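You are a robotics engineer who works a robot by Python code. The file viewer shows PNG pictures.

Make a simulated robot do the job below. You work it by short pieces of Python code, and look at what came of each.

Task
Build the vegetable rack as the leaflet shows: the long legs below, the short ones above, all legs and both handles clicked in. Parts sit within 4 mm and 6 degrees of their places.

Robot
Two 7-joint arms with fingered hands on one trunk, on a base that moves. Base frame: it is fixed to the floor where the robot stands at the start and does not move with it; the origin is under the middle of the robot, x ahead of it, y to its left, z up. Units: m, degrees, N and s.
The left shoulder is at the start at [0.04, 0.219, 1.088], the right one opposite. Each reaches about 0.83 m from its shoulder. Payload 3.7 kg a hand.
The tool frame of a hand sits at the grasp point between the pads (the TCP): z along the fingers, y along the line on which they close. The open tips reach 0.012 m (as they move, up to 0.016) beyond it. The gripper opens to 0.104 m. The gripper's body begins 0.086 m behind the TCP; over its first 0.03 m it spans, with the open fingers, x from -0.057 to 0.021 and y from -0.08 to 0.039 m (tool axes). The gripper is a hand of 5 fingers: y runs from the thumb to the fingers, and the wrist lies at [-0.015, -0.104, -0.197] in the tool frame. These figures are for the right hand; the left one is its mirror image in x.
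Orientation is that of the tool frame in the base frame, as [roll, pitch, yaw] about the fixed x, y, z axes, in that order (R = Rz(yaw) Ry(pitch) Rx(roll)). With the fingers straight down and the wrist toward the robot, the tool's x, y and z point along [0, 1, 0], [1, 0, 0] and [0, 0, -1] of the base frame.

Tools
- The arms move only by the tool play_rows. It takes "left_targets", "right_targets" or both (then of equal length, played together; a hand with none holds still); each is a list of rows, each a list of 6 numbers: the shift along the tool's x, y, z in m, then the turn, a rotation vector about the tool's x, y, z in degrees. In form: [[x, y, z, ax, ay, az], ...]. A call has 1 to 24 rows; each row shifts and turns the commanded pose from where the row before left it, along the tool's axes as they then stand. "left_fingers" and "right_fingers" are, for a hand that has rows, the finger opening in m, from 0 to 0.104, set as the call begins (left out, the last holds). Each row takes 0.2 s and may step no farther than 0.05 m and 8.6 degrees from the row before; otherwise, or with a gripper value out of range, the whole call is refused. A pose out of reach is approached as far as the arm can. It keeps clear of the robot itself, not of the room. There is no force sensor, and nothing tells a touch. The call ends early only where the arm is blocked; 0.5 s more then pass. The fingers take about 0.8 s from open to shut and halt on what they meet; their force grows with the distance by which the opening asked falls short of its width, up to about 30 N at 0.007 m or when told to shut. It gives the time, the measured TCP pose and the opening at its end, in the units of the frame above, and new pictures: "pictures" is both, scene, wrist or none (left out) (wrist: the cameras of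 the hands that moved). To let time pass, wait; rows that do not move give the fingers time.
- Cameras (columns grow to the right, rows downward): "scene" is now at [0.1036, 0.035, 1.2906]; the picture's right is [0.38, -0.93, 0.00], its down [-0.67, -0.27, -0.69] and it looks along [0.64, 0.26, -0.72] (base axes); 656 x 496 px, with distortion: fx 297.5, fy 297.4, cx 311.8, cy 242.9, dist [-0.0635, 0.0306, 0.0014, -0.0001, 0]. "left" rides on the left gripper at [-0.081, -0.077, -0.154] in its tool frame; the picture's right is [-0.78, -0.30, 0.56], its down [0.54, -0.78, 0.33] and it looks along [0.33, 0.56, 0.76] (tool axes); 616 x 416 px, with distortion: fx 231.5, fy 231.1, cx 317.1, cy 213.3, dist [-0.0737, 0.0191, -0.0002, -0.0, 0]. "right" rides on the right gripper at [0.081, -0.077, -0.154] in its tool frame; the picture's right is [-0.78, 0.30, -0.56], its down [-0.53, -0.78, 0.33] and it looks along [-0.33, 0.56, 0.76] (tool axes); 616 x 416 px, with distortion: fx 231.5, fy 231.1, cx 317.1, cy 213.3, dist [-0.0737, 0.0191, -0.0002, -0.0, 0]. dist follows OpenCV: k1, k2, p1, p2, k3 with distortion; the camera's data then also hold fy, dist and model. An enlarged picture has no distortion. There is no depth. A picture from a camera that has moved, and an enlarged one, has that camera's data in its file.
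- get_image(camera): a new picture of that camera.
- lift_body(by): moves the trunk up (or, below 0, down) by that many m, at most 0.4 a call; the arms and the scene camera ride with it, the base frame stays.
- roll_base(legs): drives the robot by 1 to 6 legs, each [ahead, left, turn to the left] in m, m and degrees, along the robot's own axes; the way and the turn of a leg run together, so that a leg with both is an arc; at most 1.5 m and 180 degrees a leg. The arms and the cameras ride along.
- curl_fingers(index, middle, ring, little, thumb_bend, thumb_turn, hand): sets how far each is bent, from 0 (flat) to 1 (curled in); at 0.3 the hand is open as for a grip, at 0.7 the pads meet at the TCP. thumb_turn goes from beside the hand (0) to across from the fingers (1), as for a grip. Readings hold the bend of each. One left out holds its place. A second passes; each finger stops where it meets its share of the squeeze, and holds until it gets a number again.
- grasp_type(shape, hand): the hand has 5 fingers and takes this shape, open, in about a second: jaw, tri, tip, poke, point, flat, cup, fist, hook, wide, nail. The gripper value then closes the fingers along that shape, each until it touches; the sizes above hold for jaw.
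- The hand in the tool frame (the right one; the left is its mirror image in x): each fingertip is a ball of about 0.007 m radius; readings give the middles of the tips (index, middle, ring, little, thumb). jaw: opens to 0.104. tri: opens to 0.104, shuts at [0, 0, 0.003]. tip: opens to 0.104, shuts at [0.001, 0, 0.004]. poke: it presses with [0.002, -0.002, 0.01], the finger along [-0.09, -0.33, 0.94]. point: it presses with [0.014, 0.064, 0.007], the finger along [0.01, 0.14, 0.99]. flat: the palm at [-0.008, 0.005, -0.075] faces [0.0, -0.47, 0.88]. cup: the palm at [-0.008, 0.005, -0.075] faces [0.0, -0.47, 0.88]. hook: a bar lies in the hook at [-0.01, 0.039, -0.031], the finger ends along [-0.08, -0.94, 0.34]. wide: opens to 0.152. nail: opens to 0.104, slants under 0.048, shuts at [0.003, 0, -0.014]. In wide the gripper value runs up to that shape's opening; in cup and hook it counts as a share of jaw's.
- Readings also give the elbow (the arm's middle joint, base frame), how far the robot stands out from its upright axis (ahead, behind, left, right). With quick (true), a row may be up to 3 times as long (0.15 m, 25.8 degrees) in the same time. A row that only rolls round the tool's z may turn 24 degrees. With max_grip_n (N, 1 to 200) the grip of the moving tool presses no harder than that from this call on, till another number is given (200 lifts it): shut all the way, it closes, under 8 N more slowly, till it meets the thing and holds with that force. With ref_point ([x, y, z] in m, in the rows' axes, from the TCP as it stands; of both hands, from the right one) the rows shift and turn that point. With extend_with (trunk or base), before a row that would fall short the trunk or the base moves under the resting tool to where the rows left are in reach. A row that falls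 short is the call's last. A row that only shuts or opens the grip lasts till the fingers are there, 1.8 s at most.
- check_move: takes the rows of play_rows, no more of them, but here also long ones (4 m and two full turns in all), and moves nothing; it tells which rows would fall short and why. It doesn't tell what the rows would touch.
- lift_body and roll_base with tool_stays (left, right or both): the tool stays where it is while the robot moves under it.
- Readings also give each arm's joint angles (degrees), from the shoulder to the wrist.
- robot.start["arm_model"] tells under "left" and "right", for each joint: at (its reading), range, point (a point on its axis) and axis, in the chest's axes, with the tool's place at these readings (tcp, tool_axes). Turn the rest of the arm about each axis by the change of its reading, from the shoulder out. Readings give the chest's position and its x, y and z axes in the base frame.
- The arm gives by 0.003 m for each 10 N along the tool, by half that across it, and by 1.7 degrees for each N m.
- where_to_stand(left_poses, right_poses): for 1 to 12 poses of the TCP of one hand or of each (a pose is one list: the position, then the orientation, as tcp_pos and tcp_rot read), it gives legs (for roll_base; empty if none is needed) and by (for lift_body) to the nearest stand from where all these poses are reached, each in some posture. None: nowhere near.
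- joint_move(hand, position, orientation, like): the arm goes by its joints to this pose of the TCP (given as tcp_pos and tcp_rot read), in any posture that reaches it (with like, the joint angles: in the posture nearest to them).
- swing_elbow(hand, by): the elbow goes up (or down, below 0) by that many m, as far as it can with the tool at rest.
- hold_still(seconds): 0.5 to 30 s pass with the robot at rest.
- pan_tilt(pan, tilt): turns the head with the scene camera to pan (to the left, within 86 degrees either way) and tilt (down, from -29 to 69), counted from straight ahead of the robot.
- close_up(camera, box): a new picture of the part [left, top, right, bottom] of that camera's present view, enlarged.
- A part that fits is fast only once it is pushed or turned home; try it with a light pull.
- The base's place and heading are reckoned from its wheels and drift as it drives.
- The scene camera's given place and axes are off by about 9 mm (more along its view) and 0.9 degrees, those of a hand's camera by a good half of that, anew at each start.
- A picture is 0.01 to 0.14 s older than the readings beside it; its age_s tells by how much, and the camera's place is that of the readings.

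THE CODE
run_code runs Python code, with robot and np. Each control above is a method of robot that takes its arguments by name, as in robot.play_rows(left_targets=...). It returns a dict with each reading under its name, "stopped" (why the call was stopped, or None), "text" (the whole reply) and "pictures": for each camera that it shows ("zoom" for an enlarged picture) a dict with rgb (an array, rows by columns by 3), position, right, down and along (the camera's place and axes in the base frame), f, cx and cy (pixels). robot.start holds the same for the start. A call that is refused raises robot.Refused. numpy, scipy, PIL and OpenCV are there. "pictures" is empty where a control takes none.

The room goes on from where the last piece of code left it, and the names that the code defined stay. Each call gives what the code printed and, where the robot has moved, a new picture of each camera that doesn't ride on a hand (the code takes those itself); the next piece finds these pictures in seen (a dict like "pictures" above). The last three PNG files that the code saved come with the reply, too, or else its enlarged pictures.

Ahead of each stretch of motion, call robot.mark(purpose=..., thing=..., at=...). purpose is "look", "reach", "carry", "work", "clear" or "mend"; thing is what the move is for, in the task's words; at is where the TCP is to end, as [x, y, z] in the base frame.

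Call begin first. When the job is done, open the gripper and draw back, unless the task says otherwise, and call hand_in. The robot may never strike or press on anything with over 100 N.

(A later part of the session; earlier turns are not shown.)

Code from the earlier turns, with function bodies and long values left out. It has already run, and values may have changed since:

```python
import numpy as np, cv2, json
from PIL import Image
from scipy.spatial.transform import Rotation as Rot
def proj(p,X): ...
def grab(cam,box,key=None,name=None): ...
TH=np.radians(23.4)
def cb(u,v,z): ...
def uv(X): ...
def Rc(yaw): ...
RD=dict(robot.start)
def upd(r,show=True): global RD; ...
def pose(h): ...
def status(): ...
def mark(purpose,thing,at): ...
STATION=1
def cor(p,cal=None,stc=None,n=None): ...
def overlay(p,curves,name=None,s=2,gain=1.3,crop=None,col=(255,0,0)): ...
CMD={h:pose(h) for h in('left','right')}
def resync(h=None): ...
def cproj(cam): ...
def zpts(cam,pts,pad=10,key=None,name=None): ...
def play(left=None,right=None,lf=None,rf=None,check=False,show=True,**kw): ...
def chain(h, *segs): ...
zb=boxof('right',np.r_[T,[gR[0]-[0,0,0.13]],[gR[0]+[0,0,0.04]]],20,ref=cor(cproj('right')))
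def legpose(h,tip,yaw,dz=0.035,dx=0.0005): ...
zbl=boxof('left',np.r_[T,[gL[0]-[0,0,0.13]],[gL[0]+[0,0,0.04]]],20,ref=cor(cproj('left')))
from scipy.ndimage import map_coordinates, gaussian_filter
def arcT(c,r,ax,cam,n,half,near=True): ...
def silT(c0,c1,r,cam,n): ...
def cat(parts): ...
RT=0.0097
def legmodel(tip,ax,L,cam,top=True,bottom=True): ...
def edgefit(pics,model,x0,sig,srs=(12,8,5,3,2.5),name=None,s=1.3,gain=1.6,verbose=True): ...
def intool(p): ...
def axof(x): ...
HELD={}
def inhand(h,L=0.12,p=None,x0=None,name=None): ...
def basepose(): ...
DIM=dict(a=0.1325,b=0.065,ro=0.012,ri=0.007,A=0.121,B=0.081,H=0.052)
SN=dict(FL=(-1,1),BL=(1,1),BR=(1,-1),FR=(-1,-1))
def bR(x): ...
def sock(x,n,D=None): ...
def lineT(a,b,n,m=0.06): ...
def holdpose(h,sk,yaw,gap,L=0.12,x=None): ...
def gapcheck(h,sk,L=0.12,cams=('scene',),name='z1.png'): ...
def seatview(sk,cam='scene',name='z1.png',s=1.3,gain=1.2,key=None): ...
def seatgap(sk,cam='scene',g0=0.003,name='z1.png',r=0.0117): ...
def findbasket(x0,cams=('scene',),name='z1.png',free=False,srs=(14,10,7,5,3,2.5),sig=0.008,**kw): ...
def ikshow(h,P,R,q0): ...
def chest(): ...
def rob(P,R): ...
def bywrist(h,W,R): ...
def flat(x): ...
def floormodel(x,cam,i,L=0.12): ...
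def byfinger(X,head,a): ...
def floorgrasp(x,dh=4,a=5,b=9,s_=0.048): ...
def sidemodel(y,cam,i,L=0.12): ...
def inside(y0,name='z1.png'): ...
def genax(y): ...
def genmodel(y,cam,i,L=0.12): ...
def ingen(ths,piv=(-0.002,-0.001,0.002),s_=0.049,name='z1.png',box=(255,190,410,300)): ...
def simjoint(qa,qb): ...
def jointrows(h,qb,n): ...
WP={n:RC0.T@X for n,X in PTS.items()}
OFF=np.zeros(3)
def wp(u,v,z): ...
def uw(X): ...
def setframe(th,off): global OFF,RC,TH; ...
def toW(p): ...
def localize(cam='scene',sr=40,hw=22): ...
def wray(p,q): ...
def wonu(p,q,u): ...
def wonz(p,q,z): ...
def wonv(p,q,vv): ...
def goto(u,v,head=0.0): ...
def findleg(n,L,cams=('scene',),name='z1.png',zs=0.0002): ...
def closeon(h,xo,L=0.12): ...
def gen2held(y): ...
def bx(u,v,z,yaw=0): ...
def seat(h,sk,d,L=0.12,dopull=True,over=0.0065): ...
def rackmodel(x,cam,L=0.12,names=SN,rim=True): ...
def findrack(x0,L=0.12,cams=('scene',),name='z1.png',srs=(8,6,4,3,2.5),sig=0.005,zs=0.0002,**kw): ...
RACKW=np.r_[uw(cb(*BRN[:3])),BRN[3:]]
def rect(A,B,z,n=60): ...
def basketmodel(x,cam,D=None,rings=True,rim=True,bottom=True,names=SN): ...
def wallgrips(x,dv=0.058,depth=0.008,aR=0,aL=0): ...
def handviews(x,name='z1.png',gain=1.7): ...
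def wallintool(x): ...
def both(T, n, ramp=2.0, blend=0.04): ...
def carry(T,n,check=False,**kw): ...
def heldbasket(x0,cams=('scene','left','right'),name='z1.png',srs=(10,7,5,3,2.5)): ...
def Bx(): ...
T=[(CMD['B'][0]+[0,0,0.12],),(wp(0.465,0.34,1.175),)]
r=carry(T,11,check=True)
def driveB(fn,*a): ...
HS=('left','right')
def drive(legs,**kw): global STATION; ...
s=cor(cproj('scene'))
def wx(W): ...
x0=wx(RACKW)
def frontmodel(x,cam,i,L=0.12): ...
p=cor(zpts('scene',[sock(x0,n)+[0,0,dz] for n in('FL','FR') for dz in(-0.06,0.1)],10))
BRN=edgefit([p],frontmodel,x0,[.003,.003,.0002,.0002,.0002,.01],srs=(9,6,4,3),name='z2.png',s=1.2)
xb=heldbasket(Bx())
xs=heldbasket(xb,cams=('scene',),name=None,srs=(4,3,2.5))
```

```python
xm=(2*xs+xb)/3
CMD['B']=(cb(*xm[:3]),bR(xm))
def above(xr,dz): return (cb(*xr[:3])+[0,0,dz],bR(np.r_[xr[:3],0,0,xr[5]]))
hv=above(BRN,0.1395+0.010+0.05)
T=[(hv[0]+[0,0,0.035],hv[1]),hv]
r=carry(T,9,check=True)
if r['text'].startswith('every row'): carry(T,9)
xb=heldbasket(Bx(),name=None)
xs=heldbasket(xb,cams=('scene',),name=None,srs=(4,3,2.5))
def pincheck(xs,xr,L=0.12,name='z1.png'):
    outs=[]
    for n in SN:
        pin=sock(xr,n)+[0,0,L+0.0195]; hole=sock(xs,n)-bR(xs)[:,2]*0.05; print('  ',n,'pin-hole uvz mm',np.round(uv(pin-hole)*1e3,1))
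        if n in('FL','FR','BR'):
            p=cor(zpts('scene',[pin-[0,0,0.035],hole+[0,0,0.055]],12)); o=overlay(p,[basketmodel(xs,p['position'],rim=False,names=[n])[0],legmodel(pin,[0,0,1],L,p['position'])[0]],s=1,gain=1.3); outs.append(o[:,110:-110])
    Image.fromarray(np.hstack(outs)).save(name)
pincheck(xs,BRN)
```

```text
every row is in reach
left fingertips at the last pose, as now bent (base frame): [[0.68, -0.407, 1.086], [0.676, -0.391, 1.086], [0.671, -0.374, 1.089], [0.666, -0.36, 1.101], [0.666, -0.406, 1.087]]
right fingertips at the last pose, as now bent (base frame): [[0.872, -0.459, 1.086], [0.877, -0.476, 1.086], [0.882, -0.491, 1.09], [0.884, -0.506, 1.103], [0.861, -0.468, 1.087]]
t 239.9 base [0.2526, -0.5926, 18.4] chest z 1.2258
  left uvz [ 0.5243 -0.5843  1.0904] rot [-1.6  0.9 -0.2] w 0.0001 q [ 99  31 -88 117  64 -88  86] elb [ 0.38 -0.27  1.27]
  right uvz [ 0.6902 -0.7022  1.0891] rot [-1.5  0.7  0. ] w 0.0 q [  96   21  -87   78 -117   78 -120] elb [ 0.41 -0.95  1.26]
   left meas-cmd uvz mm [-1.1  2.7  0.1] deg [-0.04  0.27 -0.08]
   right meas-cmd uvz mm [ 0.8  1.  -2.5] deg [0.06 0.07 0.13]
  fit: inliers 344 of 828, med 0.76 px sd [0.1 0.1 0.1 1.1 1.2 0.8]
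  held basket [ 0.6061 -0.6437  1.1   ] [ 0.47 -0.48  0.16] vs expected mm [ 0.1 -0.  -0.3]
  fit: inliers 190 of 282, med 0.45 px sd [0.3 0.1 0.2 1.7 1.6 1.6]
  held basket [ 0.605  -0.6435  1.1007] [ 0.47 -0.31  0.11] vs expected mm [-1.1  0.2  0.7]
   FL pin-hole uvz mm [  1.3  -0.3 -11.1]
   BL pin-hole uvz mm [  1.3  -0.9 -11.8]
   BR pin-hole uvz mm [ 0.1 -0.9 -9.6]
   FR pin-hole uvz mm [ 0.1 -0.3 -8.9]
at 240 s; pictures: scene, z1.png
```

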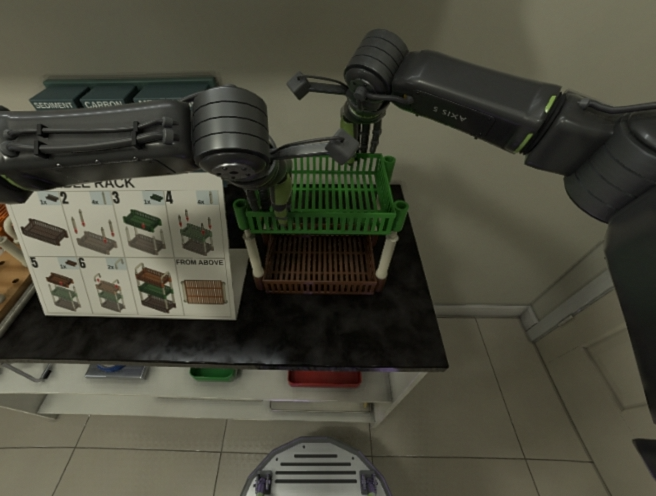

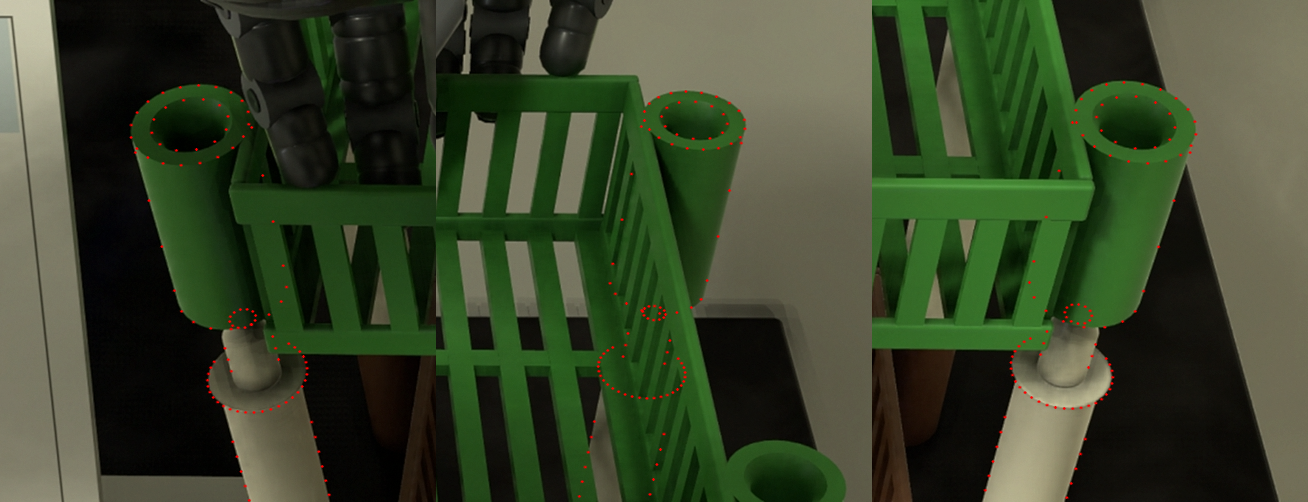

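```python
xm=(xs+xb)/2; CMD['B']=(cb(*xm[:3]),bR(xm))
st=above(BRN,0.17)
carry([(st[0]+[0,0,0.022],st[1]),(st[0]-[0,0,0.002],st[1])],8,show=False)
x1=np.r_[BRN[:2],BRN[2]+0.17,BRN[3:]]
xs=heldbasket(x1,cams=('scene',),name=None,srs=(8,5,3,2.5))
def seatviews(x,names=('FL','FR'),name='z1.png',dz=-0.05):
    outs=[]
    for n in names:
        c=sock(x,n)+[0,0,dz]; p=zpts('scene',[c-[0,0,0.02],c+[0,0,0.03]],12); outs.append(overlay(p,[],s=1,gain=1.3)[:,110:-110])
    Image.fromarray(np.hstack(outs)).save(name)
seatviews(x1)
```

```text
left meas-cmd uvz mm [0.1 2.4 2.1] deg [-0.07 -0.13  0.02]
   right meas-cmd uvz mm [ 0.4  0.8 -0.5] deg [-0.07  0.07  0.21]
  fit: inliers 180 of 282, med 0.48 px sd [0.3 0.1 0.3 1.8 1.7 1.6]
  held basket [ 0.6051 -0.6433  1.0718] [ 0.05  0.12 -0.31] vs expected mm [-0.8  0.4  0.9]
at 242 s; pictures: scene, z1.png
```

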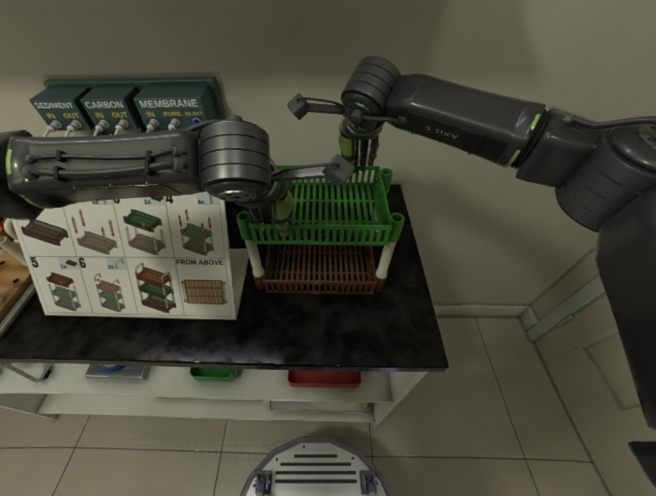

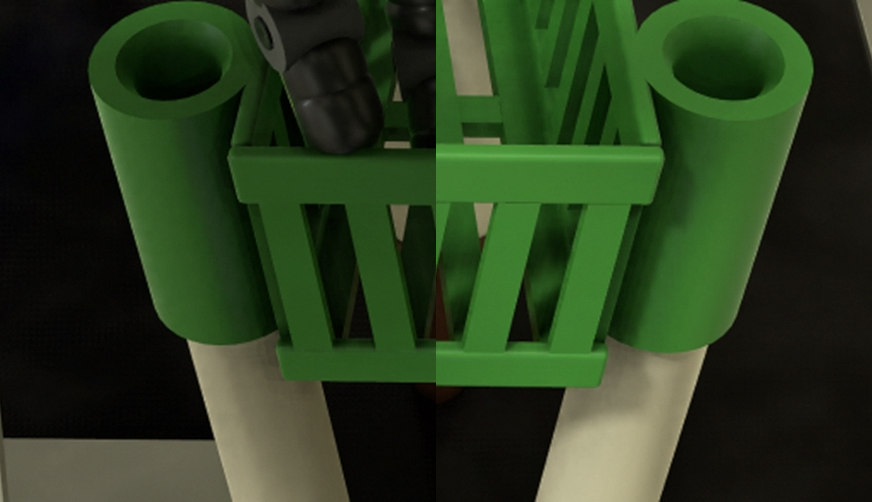

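```python
mark('work','green basket',CMD['left'][0]-[0,0,0.002])
pB=CMD['B'][0].copy()
carry([(pB-[0,0,0.005],)],3,show=False)
xs=heldbasket(x1,cams=('scene',),name=None,srs=(5,3,2.5))
pa=[zpts('scene',[sock(BRN,n)+[0,0,0.17],sock(BRN,n)-[0,0,0.05]],10) for n in('FL','FR')]
carry([(pB+[0,0,0.007],)],3,show=False)
xs=heldbasket(x1,cams=('scene',),name=None,srs=(12,8,5,3,2.5))
pb=[zpts('scene',[sock(BRN,n)+[0,0,0.17],sock(BRN,n)-[0,0,0.05]],10) for n in('FL','FR')]
Image.fromarray(np.hstack([overlay(p,[],s=1.3,gain=1.4)[:,270:-270] for p in(pa[0],pb[0],pa[1],pb[1])])).save('z1.png')
```

```text
left meas-cmd uvz mm [-0.8  3.5  5.9] deg [ 0.03 -0.33 -0.07]
   right meas-cmd uvz mm [0.5 0.7 4. ] deg [-0.17 -0.33  0.33]
  fit: inliers 184 of 282, med 0.47 px sd [0.3 0.1 0.3 1.8 1.6 1.6]
  held basket [ 0.6049 -0.6433  1.0716] [ 0.04  0.14 -0.25] vs expected mm [-1.1  0.4  0.8]
   left meas-cmd uvz mm [-0.3  3.6 -1.3] deg [ 0.03  0.07 -0.09]
   right meas-cmd uvz mm [-1.2  1.7 -3.5] deg [-0.07  0.07  0.11]
  fit: inliers 180 of 282, med 0.44 px sd [0.3 0.1 0.3 1.8 1.7 1.6]
  held basket [ 0.6052 -0.6437  1.0759] [ 0.46  0.27 -0.21] vs expected mm [-0.8 -0.1  5. ]
at 244 s; pictures: scene, z1.png
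```

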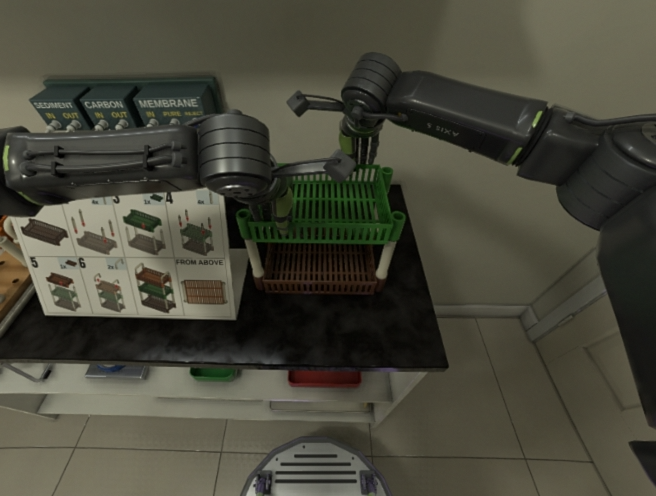

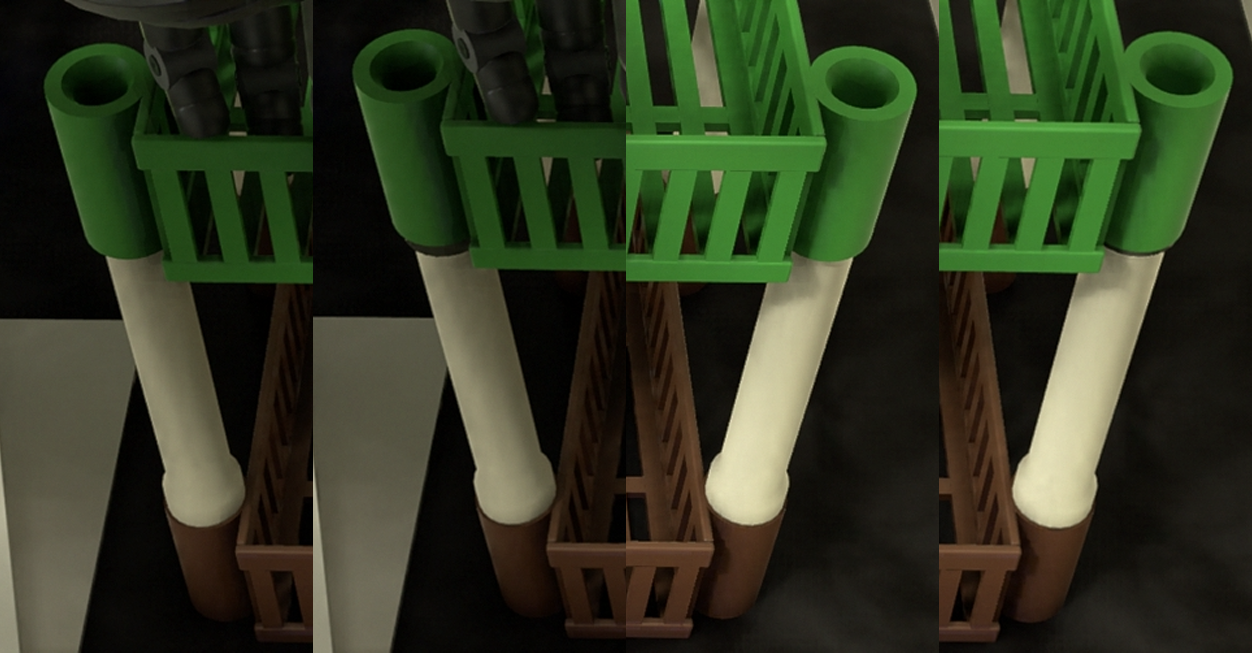

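```python
carry([(pB-[0,0,0.001],)],3,show=False)
mark('clear','green basket',wp(0.43,-0.38,1.17))
def offbasket(zc=1.17):
    pl,Rl=CMD['left']; pr,Rr=CMD['right']; b=uw(basepose()[0])
    Lp=chain('left',2,([(pl+[0,0,0.06],),(wp(b[0]+0.385,b[1]+0.24,zc),Rc(-5))],11,0.04))
    Rp=chain('right',2,([(pr+[0,0,0.07],),(wp(b[0]+0.385,b[1]-0.22,zc),Rc(5))],11,0.04))
    play(Lp,Rp,lf=0.042,rf=0.042)
offbasket()
GRN=findbasket(x1,srs=(6,4,3,2.5),free=True,sig=0.002); BRN=findrack(BRN,name=None,names=('FL','FR'),rim=False)
GRNW=np.r_[uw(cb(*GRN[:3])),GRN[3:]]; print(GRNW, uw(cb(*BRN[:3])))
```

```text
left meas-cmd uvz mm [0.3 0.7 3.4] deg [ 0.03 -0.23  0.12]
   right meas-cmd uvz mm [-0.2  0.7  1.4] deg [ 0.03 -0.13  0.12]
t 249.4 base [0.2526, -0.5926, 18.4] chest z 1.2269
  left uvz [ 0.452 -0.398  1.17 ] rot [-0.   0.2 -5. ] w 0.0424 q [107  70 -75 132  84 -88  56] elb [ 0.22 -0.13  1.27]
  right uvz [ 0.4516 -0.8606  1.1682] rot [0.1 0.3 5. ] w 0.0428 q [ 106   68  -73  134  -96   91 -118] elb [ 0.25 -1.15  1.27]
   left meas-cmd uvz mm [1.7 2.8 0. ] deg [0.02 0.2  0.03]
   right meas-cmd uvz mm [ 1.3  0.2 -1.8] deg [0.07 0.31 0.03]
  fit: inliers 231 of 282, med 0.28 px sd [0.3 0.1 0.2 1.6 1.5 1.5]
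  basket [ 0.6053 -0.6443  1.0716] [ 0.07  0.05 -0.09]
  fit: inliers 143 of 220, med 0.28 px sd [0.2 0.1 0.2 0.2 0.2 1.1]
  rack [ 0.6059 -0.6435  0.9008] [ 0.   -0.   -0.13] world [ 0.5911 -0.6066  0.9008]
[ 0.5905 -0.6074  1.0716  0.0013  0.0008 -0.0016] [ 0.5911 -0.6066  0.9008]
at 249 s; pictures: scene, z1.png
```

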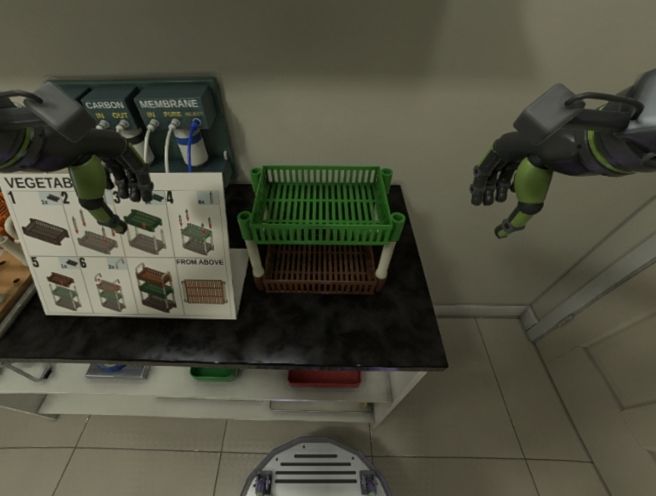

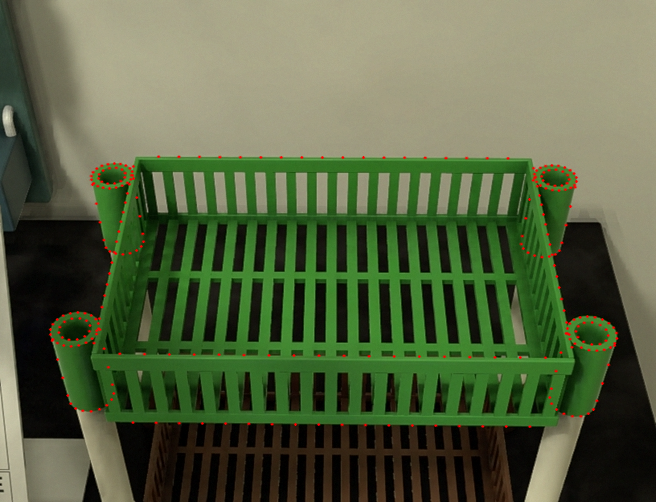

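```python
THING='short leg'; LS=0.085
mark('reach','short leg',wp(*WP['L1'])-[0,0,0.035])
goto(0.035,-0.04)
upd(robot.pan_tilt(pan=4,tilt=51),False)
localize(sr=55)
tL=findleg('L1',LS,name='z2.png'); tRr=findleg('R2',LS,name=None)
gL=legpose('left',tL,0,dx=0.001)
play(left=chain('left',([(gL[0]+[0,0,0.09],gL[1]),gL],10,0.06)),lf=0.042,show=False)
xo=inhand('left',LS,x0=[0.001,0,-0.035,0,0],name='z1.png')
```

```text
t 253.0 base [0.068, -0.0538, 16.5] chest z 1.2266
  left uvz [0.4408 0.1598 1.1708] rot [ 0.1  0.1 -6.6] w 0.0424 q [107  69 -75 132  84 -89  56] elb [0.22 0.44 1.27]
  right uvz [ 0.4282 -0.3017  1.1675] rot [0.1 0.2 3.3] w 0.0428 q [ 106   68  -73  134  -96   91 -118] elb [ 0.22 -0.58  1.27]
  base world [ 0.0342 -0.0346] station 13
localize: 62 features, med 0.06 px; TH 16.72 OFF [ 0.0233 -0.0259] base in world [ 0.0349 -0.0395] heading -0.2
  fit: inliers 70 of 102, med 0.78 px sd [0.1 0.1 0.2]
  leg L1 shift [ 0.3  0.2 -0.1]
  fit: inliers 77 of 102, med 0.71 px sd [0.1 0.1 0.2]
  leg R2 shift [ 0.5  0.5 -0.1]
   left meas-cmd uvz mm [1.1 3.7 0.8] deg [-0.1   0.2   0.17]
  fit: inliers 69 of 102, med 0.36 px sd [0.4 0.4 0.7 2.9 2.9]
left tip [-0.0011  0.0024 -0.0374] at pads [-0.0022  0.0014  0.004 ] bottom [-0.004  -0.0001  0.0671] tilt [1.6 1.4]
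at 257 s; pictures: scene, z2.png, z1.png
```

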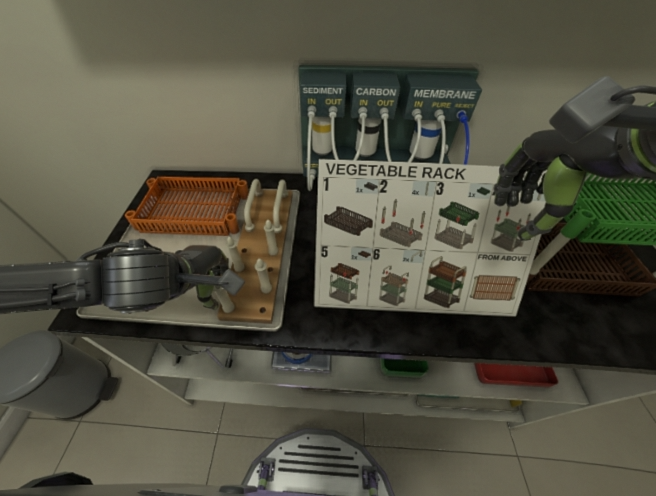

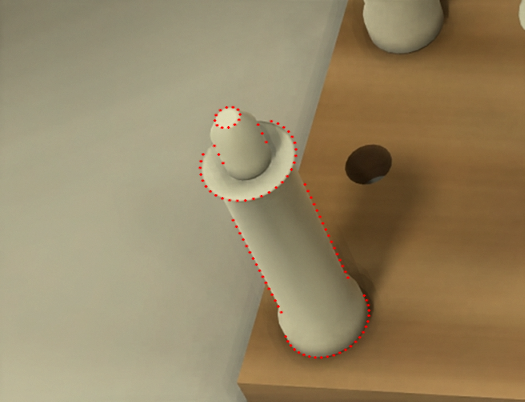

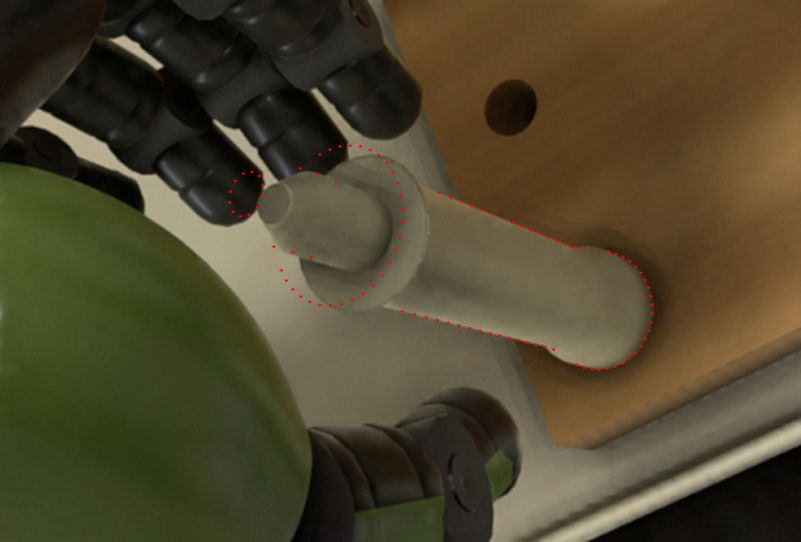

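```python
def fitscore(p,X):
    im=gaussian_filter(np.sqrt(p['rgb'].astype(np.float32)+4).mean(2),1.0); gm=np.hypot(*np.gradient(im)); q=proj(p,X)
    return np.minimum(map_coordinates(gm,[q[:,1],q[:,0]],order=1),0.10).mean()
def inhand(h,L=0.12,p=None,x0=None,name=None,sigt=0.05):
    p=intool(grab(h,zbl if h=='left' else zb) if p is None else p)
    x0=np.array(HELD.get(h,[0,-0.001,-0.035,0,0]) if x0 is None else x0,float); mdl=lambda x,cam,i:legmodel(x[:3],axof(x),L,cam); best=None
    for d in([0,0,0],[.002,0,0],[-.002,0,0],[0,.002,0],[0,-.002,0],[0,0,.002]):
        x=edgefit([p],mdl,x0+np.r_[d,0,0],[.003,.003,.002,sigt,sigt],srs=(12,8,5,3),verbose=False); sc=fitscore(p,mdl(x,p['position'],0)[0])
        if best is None or sc>best[0]: best=(sc,x)
    x=edgefit([p],mdl,best[1],[.003,.003,.002,sigt,sigt],srs=(3,2.5),name=name,s=1.1)
    ax=axof(x); print(h,'tip',x[:3],'at pads',x[:3]-ax*(0.004-x[2]),'bottom',x[:3]-ax*(L+0.0195),'tilt',np.round(np.degrees(x[3:]),1)); return x
def legguess(h,t): P,R=pose(h); return np.r_[R.T@(t-P),0,0]
xo=inhand('left',LS,x0=legguess('left',tL),name='z2.png',sigt=0.01)
ok=closeon('left',xo,LS); print(ok)
HELD['left']=inhand('left',LS,name='z1.png')
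```

```text
fit: inliers 86 of 102, med 0.25 px sd [0.3 0.3 0.6 2.3 2.2]
left tip [-0.0027  0.0008 -0.0336] at pads [-0.0027  0.0009  0.004 ] bottom [-0.0027  0.0011  0.0709] tilt [ 0.  -0.2]
   left meas-cmd uvz mm [0.7 4.7 0.2] deg [-0.1   0.2   0.17]
  fit: inliers 77 of 102, med 0.36 px sd [0.4 0.3 0.6 2.5 2.2]
left tip [ 0.0014 -0.0015 -0.0335] at pads [ 0.0015 -0.001   0.004 ] bottom [ 0.0015 -0.      0.071 ] tilt [-0.1 -0.8]
  w 0.0103 [[-0.0057, 0.0128, 0.0037], [0.0107, 0.0079, 0.0036], [0.0264, 0.0036, -0.0001], [0.0433, 0.0059, -0.0117], [0.0002, -0.0186, 0.0037]]
True
  fit: inliers 78 of 102, med 0.27 px sd [0.4 0.3 0.6 2.4 2.1]
left tip [ 0.0014 -0.0016 -0.0336] at pads [ 0.0014 -0.001   0.004 ] bottom [ 0.0015 -0.      0.0709] tilt [-0.1 -0.8]
at 259 s; pictures: scene, z2.png, z1.png
```

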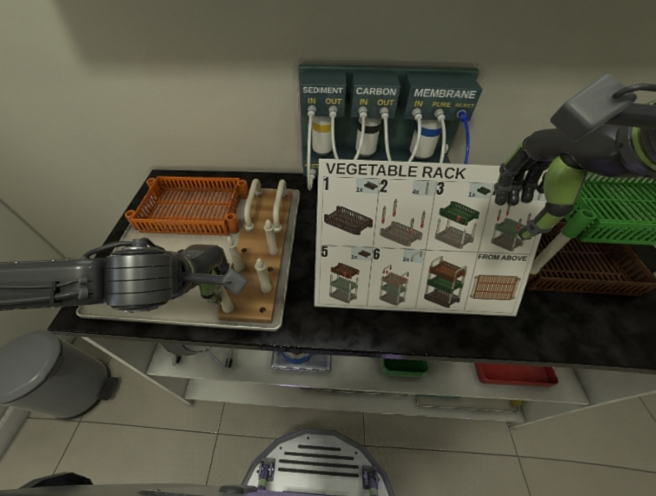

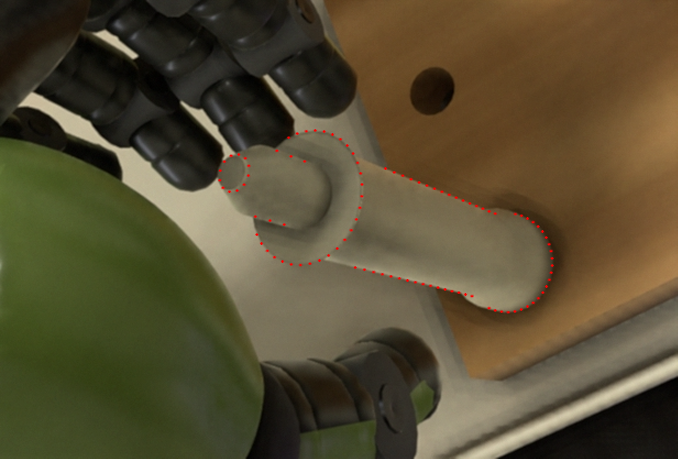

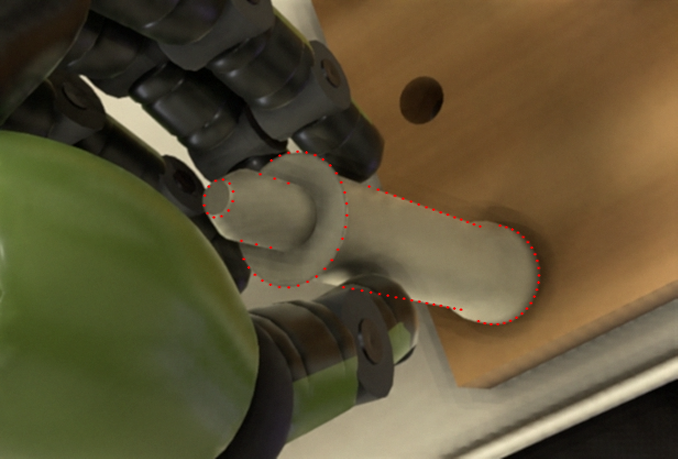

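```python
resync()
def liftandreach(tr,yaw=10):
    p0=CMD['left'][0]; g=legpose('right',tr,yaw,dx=0.001); mark('reach',THING,g[0])
    Lp=chain('left',([(p0+[0,0,0.012],)],2),([(p0+[0,0,0.13],),(wp(0.43,0.29,1.20),Rc(-8))],12,0.05))
    Rp=chain('right',6,([(wp(uw(tr)[0]-0.03,0.02,1.10),g[1]),(g[0]+[0,0,0.07],g[1]),g],16,0.04))
    play(Lp,Rp,rf=0.042,show=False)
    HELD['left']=inhand('left',LS)
    return inhand('right',LS,x0=legguess('right',tr),name='z2.png',sigt=0.01)
xo=liftandreach(tRr)
ok=closeon('right',xo,LS); print(ok); HELD['right']=inhand('right',LS,name='z1.png')
```

```text
left meas-cmd uvz mm [ 0.7 -1.  -2. ] deg [ 0.11  0.08 -0.32]
   right meas-cmd uvz mm [0.6 0.7 1.1] deg [-0.12  0.08 -0.22]
  fit: inliers 68 of 102, med 0.59 px sd [0.4 0.3 0.6 2.6 2.3]
left tip [ 0.0012 -0.0007 -0.0333] at pads [0.0015 0.0007 0.004 ] bottom [0.0021 0.0031 0.0712] tilt [-0.5 -2.1]
  fit: inliers 83 of 102, med 0.22 px sd [0.3 0.3 0.6 2.3 2.1]
right tip [-0.0035 -0.0004 -0.033 ] at pads [-0.0034 -0.0005  0.004 ] bottom [-0.0031 -0.0005  0.0715] tilt [-0.2  0.1]
   right meas-cmd uvz mm [1.1 1.  0.8] deg [-0.12  0.08 -0.22]
  fit: inliers 76 of 102, med 0.29 px sd [0.4 0.3 0.6 2.5 2.2]
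right tip [ 0.0003 -0.001  -0.0334] at pads [ 0.0002 -0.0007  0.004 ] bottom [-0.0002 -0.0002  0.0711] tilt [ 0.3 -0.5]
  w 0.0115 [[0.0054, 0.0131, 0.0039], [-0.0106, 0.0085, 0.0044], [-0.0274, 0.0058, 0.0], [-0.0416, 0.0086, -0.0121], [-0.0003, -0.0156, 0.0031]]
True
  fit: inliers 77 of 102, med 0.25 px sd [0.4 0.3 0.6 2.5 2.2]
right tip [ 0.0004 -0.001  -0.0334] at pads [ 0.0002 -0.0007  0.004 ] bottom [-0.0002 -0.0002  0.0711] tilt [ 0.3 -0.5]
at 266 s; pictures: scene, z2.png, z1.png
```

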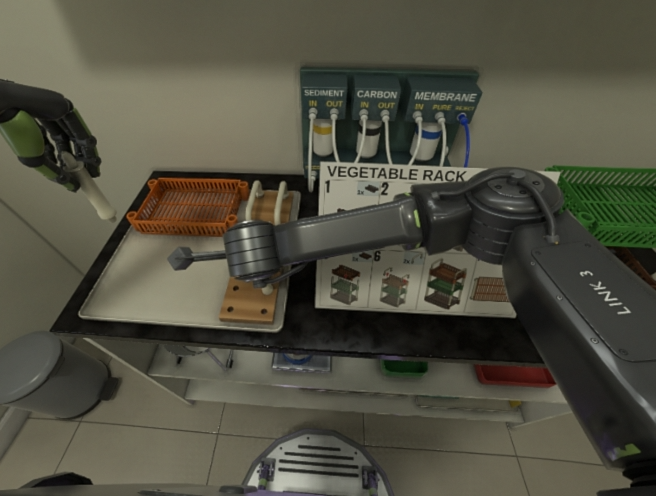

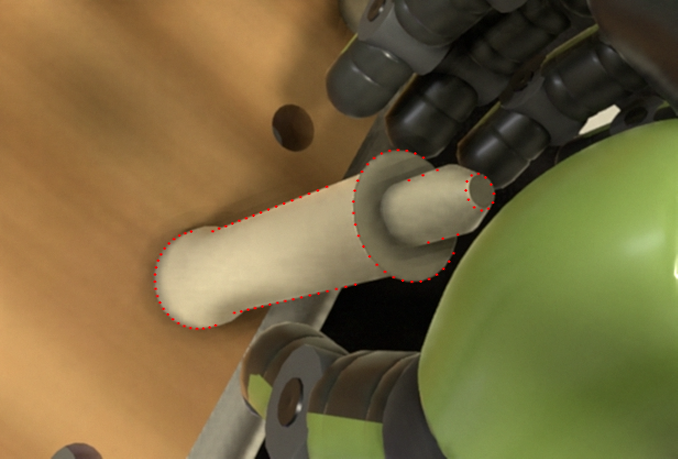

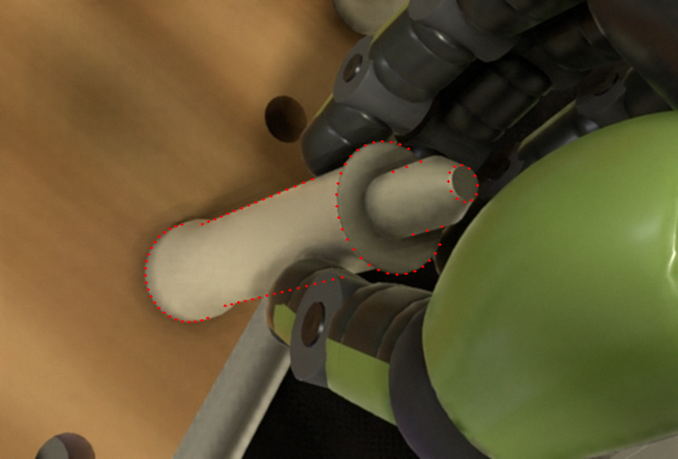

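```python
def liftright():
    mark('carry',THING,wp(0.656,-0.738,1.141)); p0=CMD['right'][0]
    Rp=chain('right',([(p0+[0,0,0.012],)],2),([(p0+[0,0,0.12],),(wp(0.43,-0.24,1.20),Rc(5))],16,0.06))
    Lp=chain('left',10,([(wp(0.43,0.17,1.20),Rc(-5))],7))
    play(Lp,Rp,show=False)
    HELD['right']=inhand('right',LS); HELD['left']=inhand('left',LS)
liftright()
goto(0.04,-0.606)
upd(robot.pan_tilt(pan=0,tilt=45),False); resync()
localize(sr=55)
GRN=findbasket(wx(GRNW),srs=(8,6,4,3,2.5),sig=0.003)
HELD['right']=inhand('right',LS); HELD['left']=inhand('left',LS)
```

```text
left meas-cmd uvz mm [-2.3 -1.6 -1.6] deg [-0.18  0.22 -0.33]
   right meas-cmd uvz mm [-0.5  1.5  0.8] deg [ 0.32 -0.17  0.17]
  fit: inliers 75 of 102, med 0.46 px sd [0.4 0.4 0.6 2.5 2.4]
right tip [-0.0004  0.0006 -0.0333] at pads [ 0.0001 -0.0002  0.004 ] bottom [ 0.0009 -0.0017  0.0712] tilt [-0.7  1.3]
  fit: inliers 66 of 102, med 0.51 px sd [0.4 0.3 0.6 2.4 2.5]
left tip [ 0.0013  0.0025 -0.0333] at pads [0.0018 0.001  0.004 ] bottom [ 0.0026 -0.0017  0.0711] tilt [-0.7  2.3]
t 274.9 base [0.2498, -0.6103, 16.3] chest z 1.2319
  left uvz [ 0.4562 -0.4507  1.199 ] rot [-0.1  0.1 -5.7] w 0.0107 q [105  61 -69 129  85 -95  62] elb [ 0.27 -0.17  1.28]
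  right uvz [ 0.4566 -0.8559  1.2   ] rot [ 0.  -0.1  4.7] w 0.0113 q [ 105   60  -69  129  -96   96 -117] elb [ 0.27 -1.14  1.29]
  base world [ 0.0488 -0.6249] station 14
localize: 61 features, med 0.26 px; TH 16.19 OFF [ 0.034  -0.0296] base in world [ 0.0454 -0.6178] heading 0.1
  fit: inliers 228 of 282, med 0.25 px sd [0.1 0.1 0.1 0.1 0.1 0.9]
  basket [ 0.615  -0.6453  1.0716] [ 0.07  0.05 -0.08]
  fit: inliers 82 of 102, med 0.25 px sd [0.4 0.4 0.6 2.3 2.3]
right tip [ 0.0005  0.0008 -0.0331] at pads [-0.      0.0001  0.004 ] bottom [-0.0009 -0.0013  0.0714] tilt [0.8 1.2]
  fit: inliers 80 of 102, med 0.56 px sd [0.4 0.3 0.6 2.5 2.3]
left tip [ 0.0009  0.0007 -0.0338] at pads [0.0013 0.0001 0.004 ] bottom [ 0.0019 -0.0009  0.0707] tilt [-0.6  0.9]
at 276 s; pictures: scene, z1.png
```

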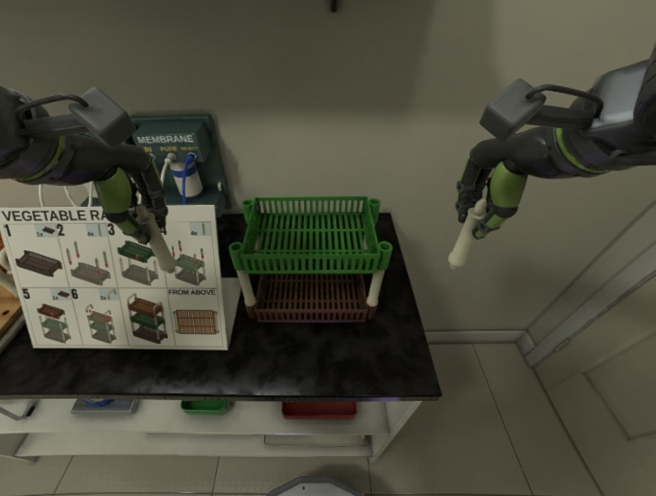

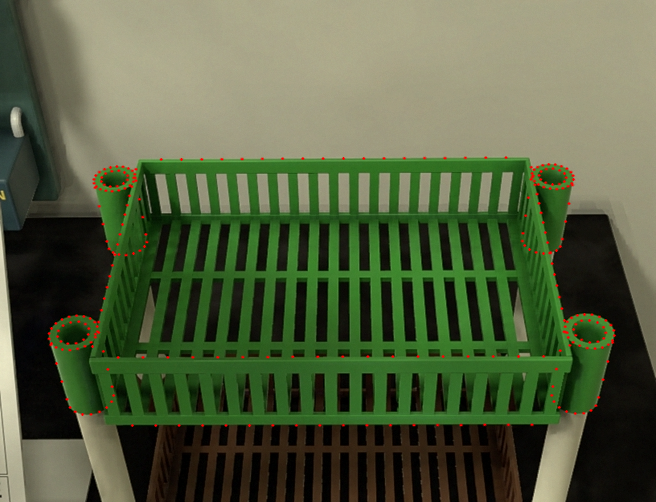

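```python
import inspect
print(GRN, HELD)
status()
```

```text
[ 0.615  -0.6453  1.0716  0.0013  0.0008 -0.0013] {'right': array([ 0.0005,  0.0008, -0.0331,  0.0135,  0.0206]), 'left': array([ 0.0009,  0.0007, -0.0338, -0.0096,  0.016 ])}
t 275.9 base [0.2499, -0.6103, 16.3] chest z 1.2318
  left uvz [ 0.4621 -0.4471  1.1987] rot [-0.   0.2 -5.2] w 0.0107 q [105  61 -69 129  85 -95  62] elb [ 0.27 -0.16  1.28]
  right uvz [ 0.4648 -0.8535  1.199 ] rot [ 0.1 -0.1  5.2] w 0.0113 q [ 105   60  -69  129  -96   96 -117] elb [ 0.28 -1.14  1.29]
at 276 s; pictures: none, as the robot has not moved
```

```python
skL=sock(GRN,'BL'); skR=sock(GRN,'BR')
hL=holdpose('left',skL,0,0.030,L=LS); hR=holdpose('right',skR,0,0.030,L=LS)
print(np.round(uv(hL[0]),4),np.round(uv(hR[0]),4))
wl=chain('left',([(hL[0]+[0,0,0.022],hL[1]),hL],12,0.03)); wr=chain('right',([(hR[0]+[0,0,0.022],hR[1]),hR],12,0.03))
r=play(left=wl,right=wr,check=True)
```

```text
[ 0.68   -0.5153  1.1724] [ 0.6797 -0.7767  1.1727]
every row is in reach
left fingertips at the last pose, as now bent (base frame): [[0.809, -0.308, 1.168], [0.802, -0.292, 1.168], [0.793, -0.277, 1.172], [0.79, -0.261, 1.184], [0.78, -0.309, 1.169]]
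right fingertips at the last pose, as now bent (base frame): [[0.879, -0.546, 1.171], [0.88, -0.563, 1.17], [0.881, -0.58, 1.174], [0.887, -0.593, 1.187], [0.853, -0.559, 1.171]]
at 276 s; pictures: scene
```

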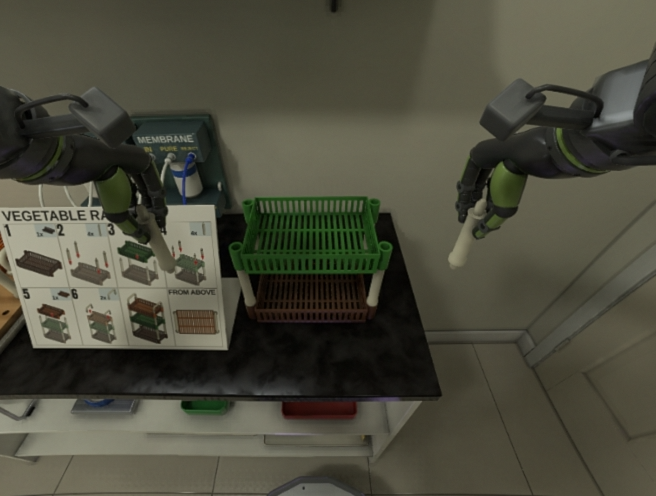

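```python
mark('carry','short leg',hL[0])
wl=chain('left',([(cb(0.56,-0.515,1.203),hL[1]),(hL[0]+[0,0,0.024],hL[1]),hL],13,0.03)); wr=chain('right',([(cb(0.56,-0.80,1.203),hR[1]),(hR[0]+[0,0,0.024],hR[1]),hR],13,0.03))
play(left=wl,right=wr)
dL=gapcheck('left',skL,L=LS,name='z1.png'); dR=gapcheck('right',skR,L=LS,name='z2.png')
```

```text
t 279.0 base [0.2499, -0.6103, 16.3] chest z 1.2238
  left uvz [ 0.678  -0.5133  1.1711] rot [-0.9 -0.9  0. ] w 0.0102 q [100  31 -78  83  68 -83  50] elb [ 0.38 -0.29  1.28]
  right uvz [ 0.6785 -0.7736  1.1753] rot [ 0.9 -1.1  0.2] w 0.0117 q [ 100   30  -78   83 -113   84 -128] elb [ 0.39 -1.01  1.28]
   left meas-cmd uvz mm [-2.1  1.9 -1.3] deg [-0.35  0.02  0.02]
   right meas-cmd uvz mm [-1.2  3.1  2.6] deg [0.13 0.08 0.21]
  fit: inliers 74 of 102, med 0.56 px sd [0.4 0.3 0.6 2.6 2.3]
left tip [ 0.0006 -0.0001 -0.034 ] at pads [ 0.001 -0.     0.004] bottom [0.0017 0.0001 0.0705] tilt [-0.6 -0.1]
   left socket-plug uvz mm [  1.   -1.9 -11.9] | leg vs FK [0.5 0.5] socket vs model [ 0.7 -0.2]
   scene socket-plug uvz mm [ -1.   -1.8 -11.9] | leg vs FK [1.9 0.3] socket vs model [ 0.  -0.3]
   leg axis uv deg [-1.   0.3] shoulder gap mm 28.9
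  fit: inliers 78 of 102, med 0.38 px sd [0.4 0.3 0.6 2.4 2.3]
right tip [ 0.0012  0.0007 -0.0336] at pads [ 0.0004 -0.0002  0.004 ] bottom [-0.001  -0.0017  0.0709] tilt [1.2 1.3]
   right socket-plug uvz mm [  2.9  -3.6 -16. ] | leg vs FK [-1.6  0.8] socket vs model [-0.5  0.2]
   scene socket-plug uvz mm [ -0.3  -2.7 -16. ] | leg vs FK [ 2.1 -0.1] socket vs model [0.  0.2]
   leg axis uv deg [0.2 0.3] shoulder gap mm 33.0
at 279 s; pictures: scene, z1.png, z2.png
```

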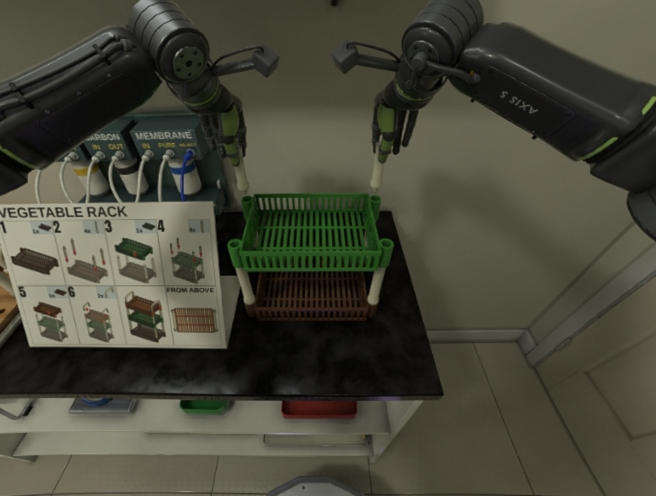

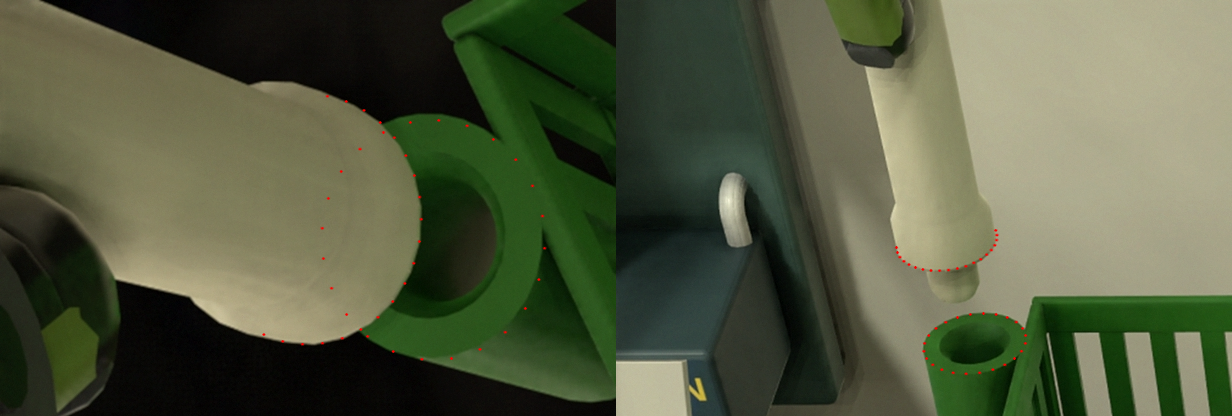

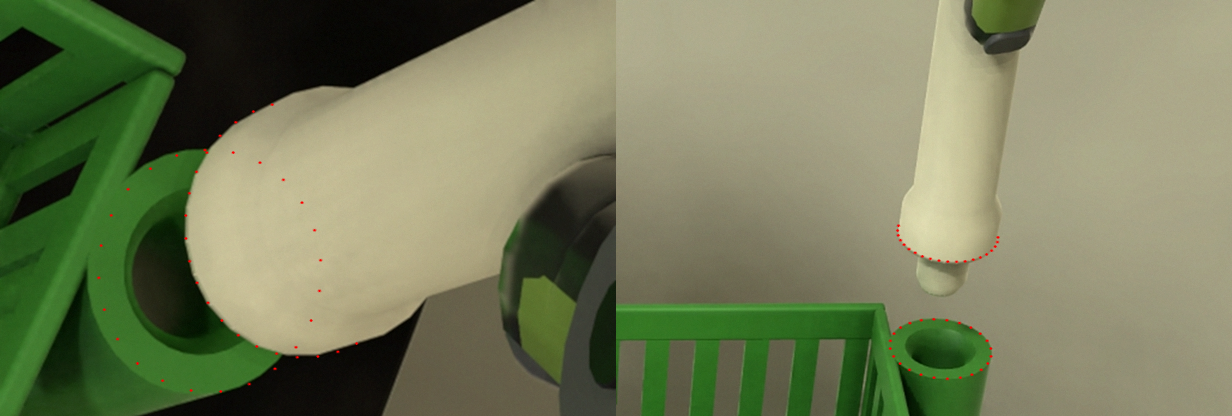

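```python
def enterrows(h,d,L,gap=0.0065,n=5):
    x=HELD[h]; ax=axof(x); P,R=pose(h); plug_t=x[:3]-ax*(L+0.0195+0.017); p0,R0=CMD[h]
    dR=Rot.from_rotvec(np.cross(R@ax,[0,0,1.])).as_matrix(); R1=dR@R0
    pA=p0+R0@plug_t-R1@plug_t+[d[0],d[1],0]; drop=(-d[2]+0.017)-gap
    return chain(h,([(pA-[0,0,0.005],R1),(pA-[0,0,drop],R1)],n,0.004))
play(left=enterrows('left',cb(0.0006,-0.0019,-0.0119),LS),right=enterrows('right',cb(0.0018,-0.0032,-0.016),LS),show=False)
HELD['left']=inhand('left',LS); HELD['right']=inhand('right',LS)
gL=seatgap(skL,g0=0.0075,name='z1.png'); gR=seatgap(skR,g0=0.0075,name='z2.png')
```

```text
left meas-cmd uvz mm [-1.   1.3  0.2] deg [-0.03  0.13 -0.09]
   right meas-cmd uvz mm [-1.   2.4  1.6] deg [-0.19  0.32  0.21]
  fit: inliers 73 of 102, med 0.48 px sd [0.4 0.3 0.6 2.5 2.2]
left tip [-0.0002 -0.0005 -0.0343] at pads [ 0.0008 -0.0002  0.004 ] bottom [0.0023 0.0004 0.0702] tilt [-1.4 -0.5]
  fit: inliers 75 of 102, med 0.25 px sd [0.4 0.4 0.6 2.5 2.3]
right tip [ 0.0005 -0.     -0.0331] at pads [ 0.0002 -0.0003  0.004 ] bottom [-0.0004 -0.0008  0.0714] tilt [0.5 0.4]
   gap mm 8.5 socket shift [-0.1 -0.3  0. ]
   gap mm 7.5 socket shift [-0.   0.3  0. ]
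at 280 s; pictures: scene, z1.png, z2.png
```

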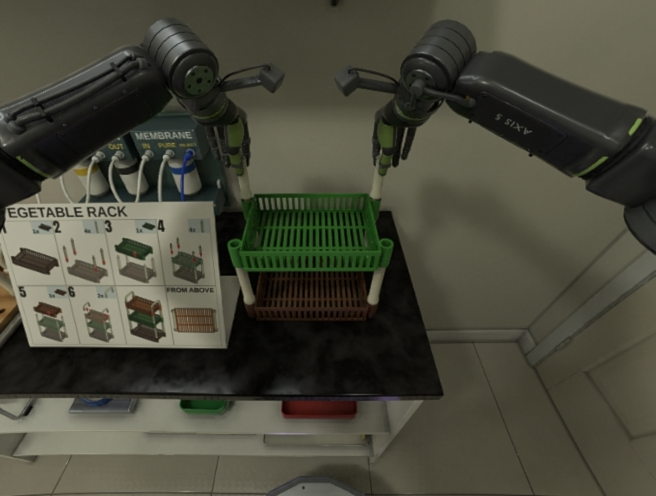

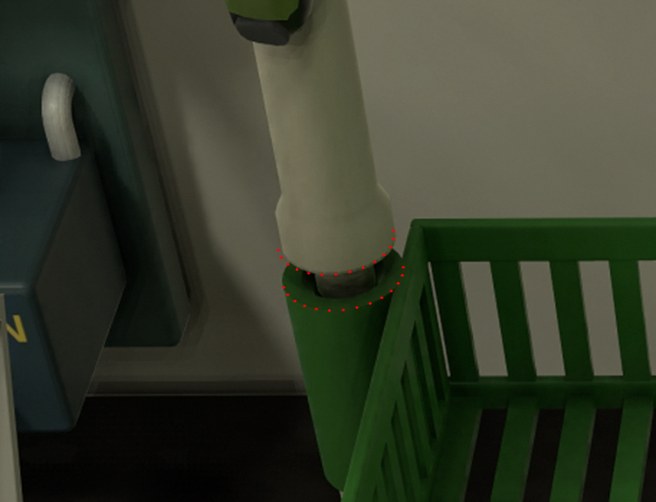

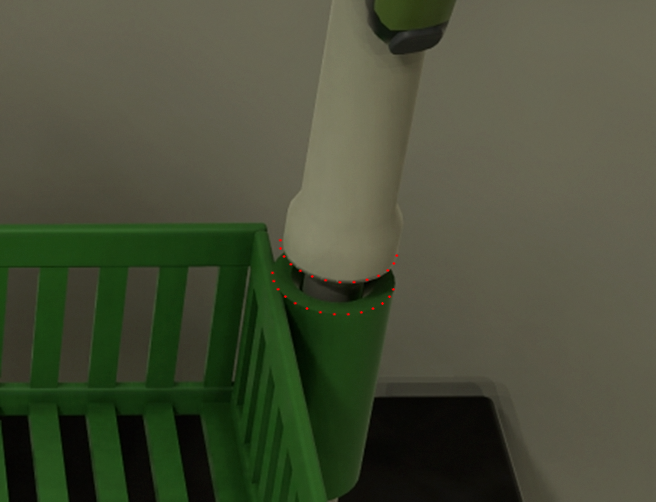

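```python
def push2(dl,dr,grip=12):
    W={}
    for h,d in(('left',dl),('right',dr)):
        p0,R0=CMD[h]; W[h]=[(p0-[0,0,d*f],R0) for f in(0.05,0.2,0.45,0.7,0.88,1.0)]
    mark('work',THING,CMD['left'][0]-[0,0,dl-0.0065])
    play(**W,lf=0.0,rf=0.0,max_grip_n=grip,show=False)
push2(gL+0.0060,gR+0.0065)
HELD['left']=inhand('left',LS); HELD['right']=inhand('right',LS)
paL=seatview(skL,s=1,name='z1.png'); paR=seatview(skR,s=1,name='z2.png')
print(RD['left'] if 'left' in RD else RD.keys())
```

```text
left meas-cmd uvz mm [-1.3  1.9  5.3] deg [-0.23 -0.37  0.01]
   right meas-cmd uvz mm [-1.3  2.8  7.5] deg [ 0.21 -0.48  0.09]
  fit: inliers 74 of 102, med 0.46 px sd [0.4 0.3 0.6 2.5 2.4]
left tip [ 0.002   0.0012 -0.0348] at pads [0.0021 0.0008 0.004 ] bottom [0.0024 0.     0.0697] tilt [-0.2  0.6]
  fit: inliers 79 of 102, med 0.33 px sd [0.4 0.3 0.6 2.4 2.4]
right tip [ 0.001   0.0014 -0.0346] at pads [0.0002 0.     0.004 ] bottom [-0.001  -0.0024  0.0698] tilt [1.1 2.1]
dict_keys(['stopped', 'text', 'clock', 'left_tcp_pos', 'left_tcp_rot', 'left_gripper_width', 'left_shape', 'left_bend', 'left_fingertips', 'left_joint angles', 'left_elbow', 'right_tcp_pos', 'right_tcp_rot', 'right_gripper_width', 'right_shape', 'right_bend', 'right_fingertips', 'right_joint angles', 'right_elbow', 'trunk travel left (down, up)', 'robot x, y, heading', 'stands out', 'chest position', 'chest axes', 'head pan, tilt', 'pictures', 'arm_model', "left joints allow a turn about the tool's z of", "right joints allow a turn about the tool's z of", 'cut short'])
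at 282 s; pictures: scene, z1.png, z2.png
```

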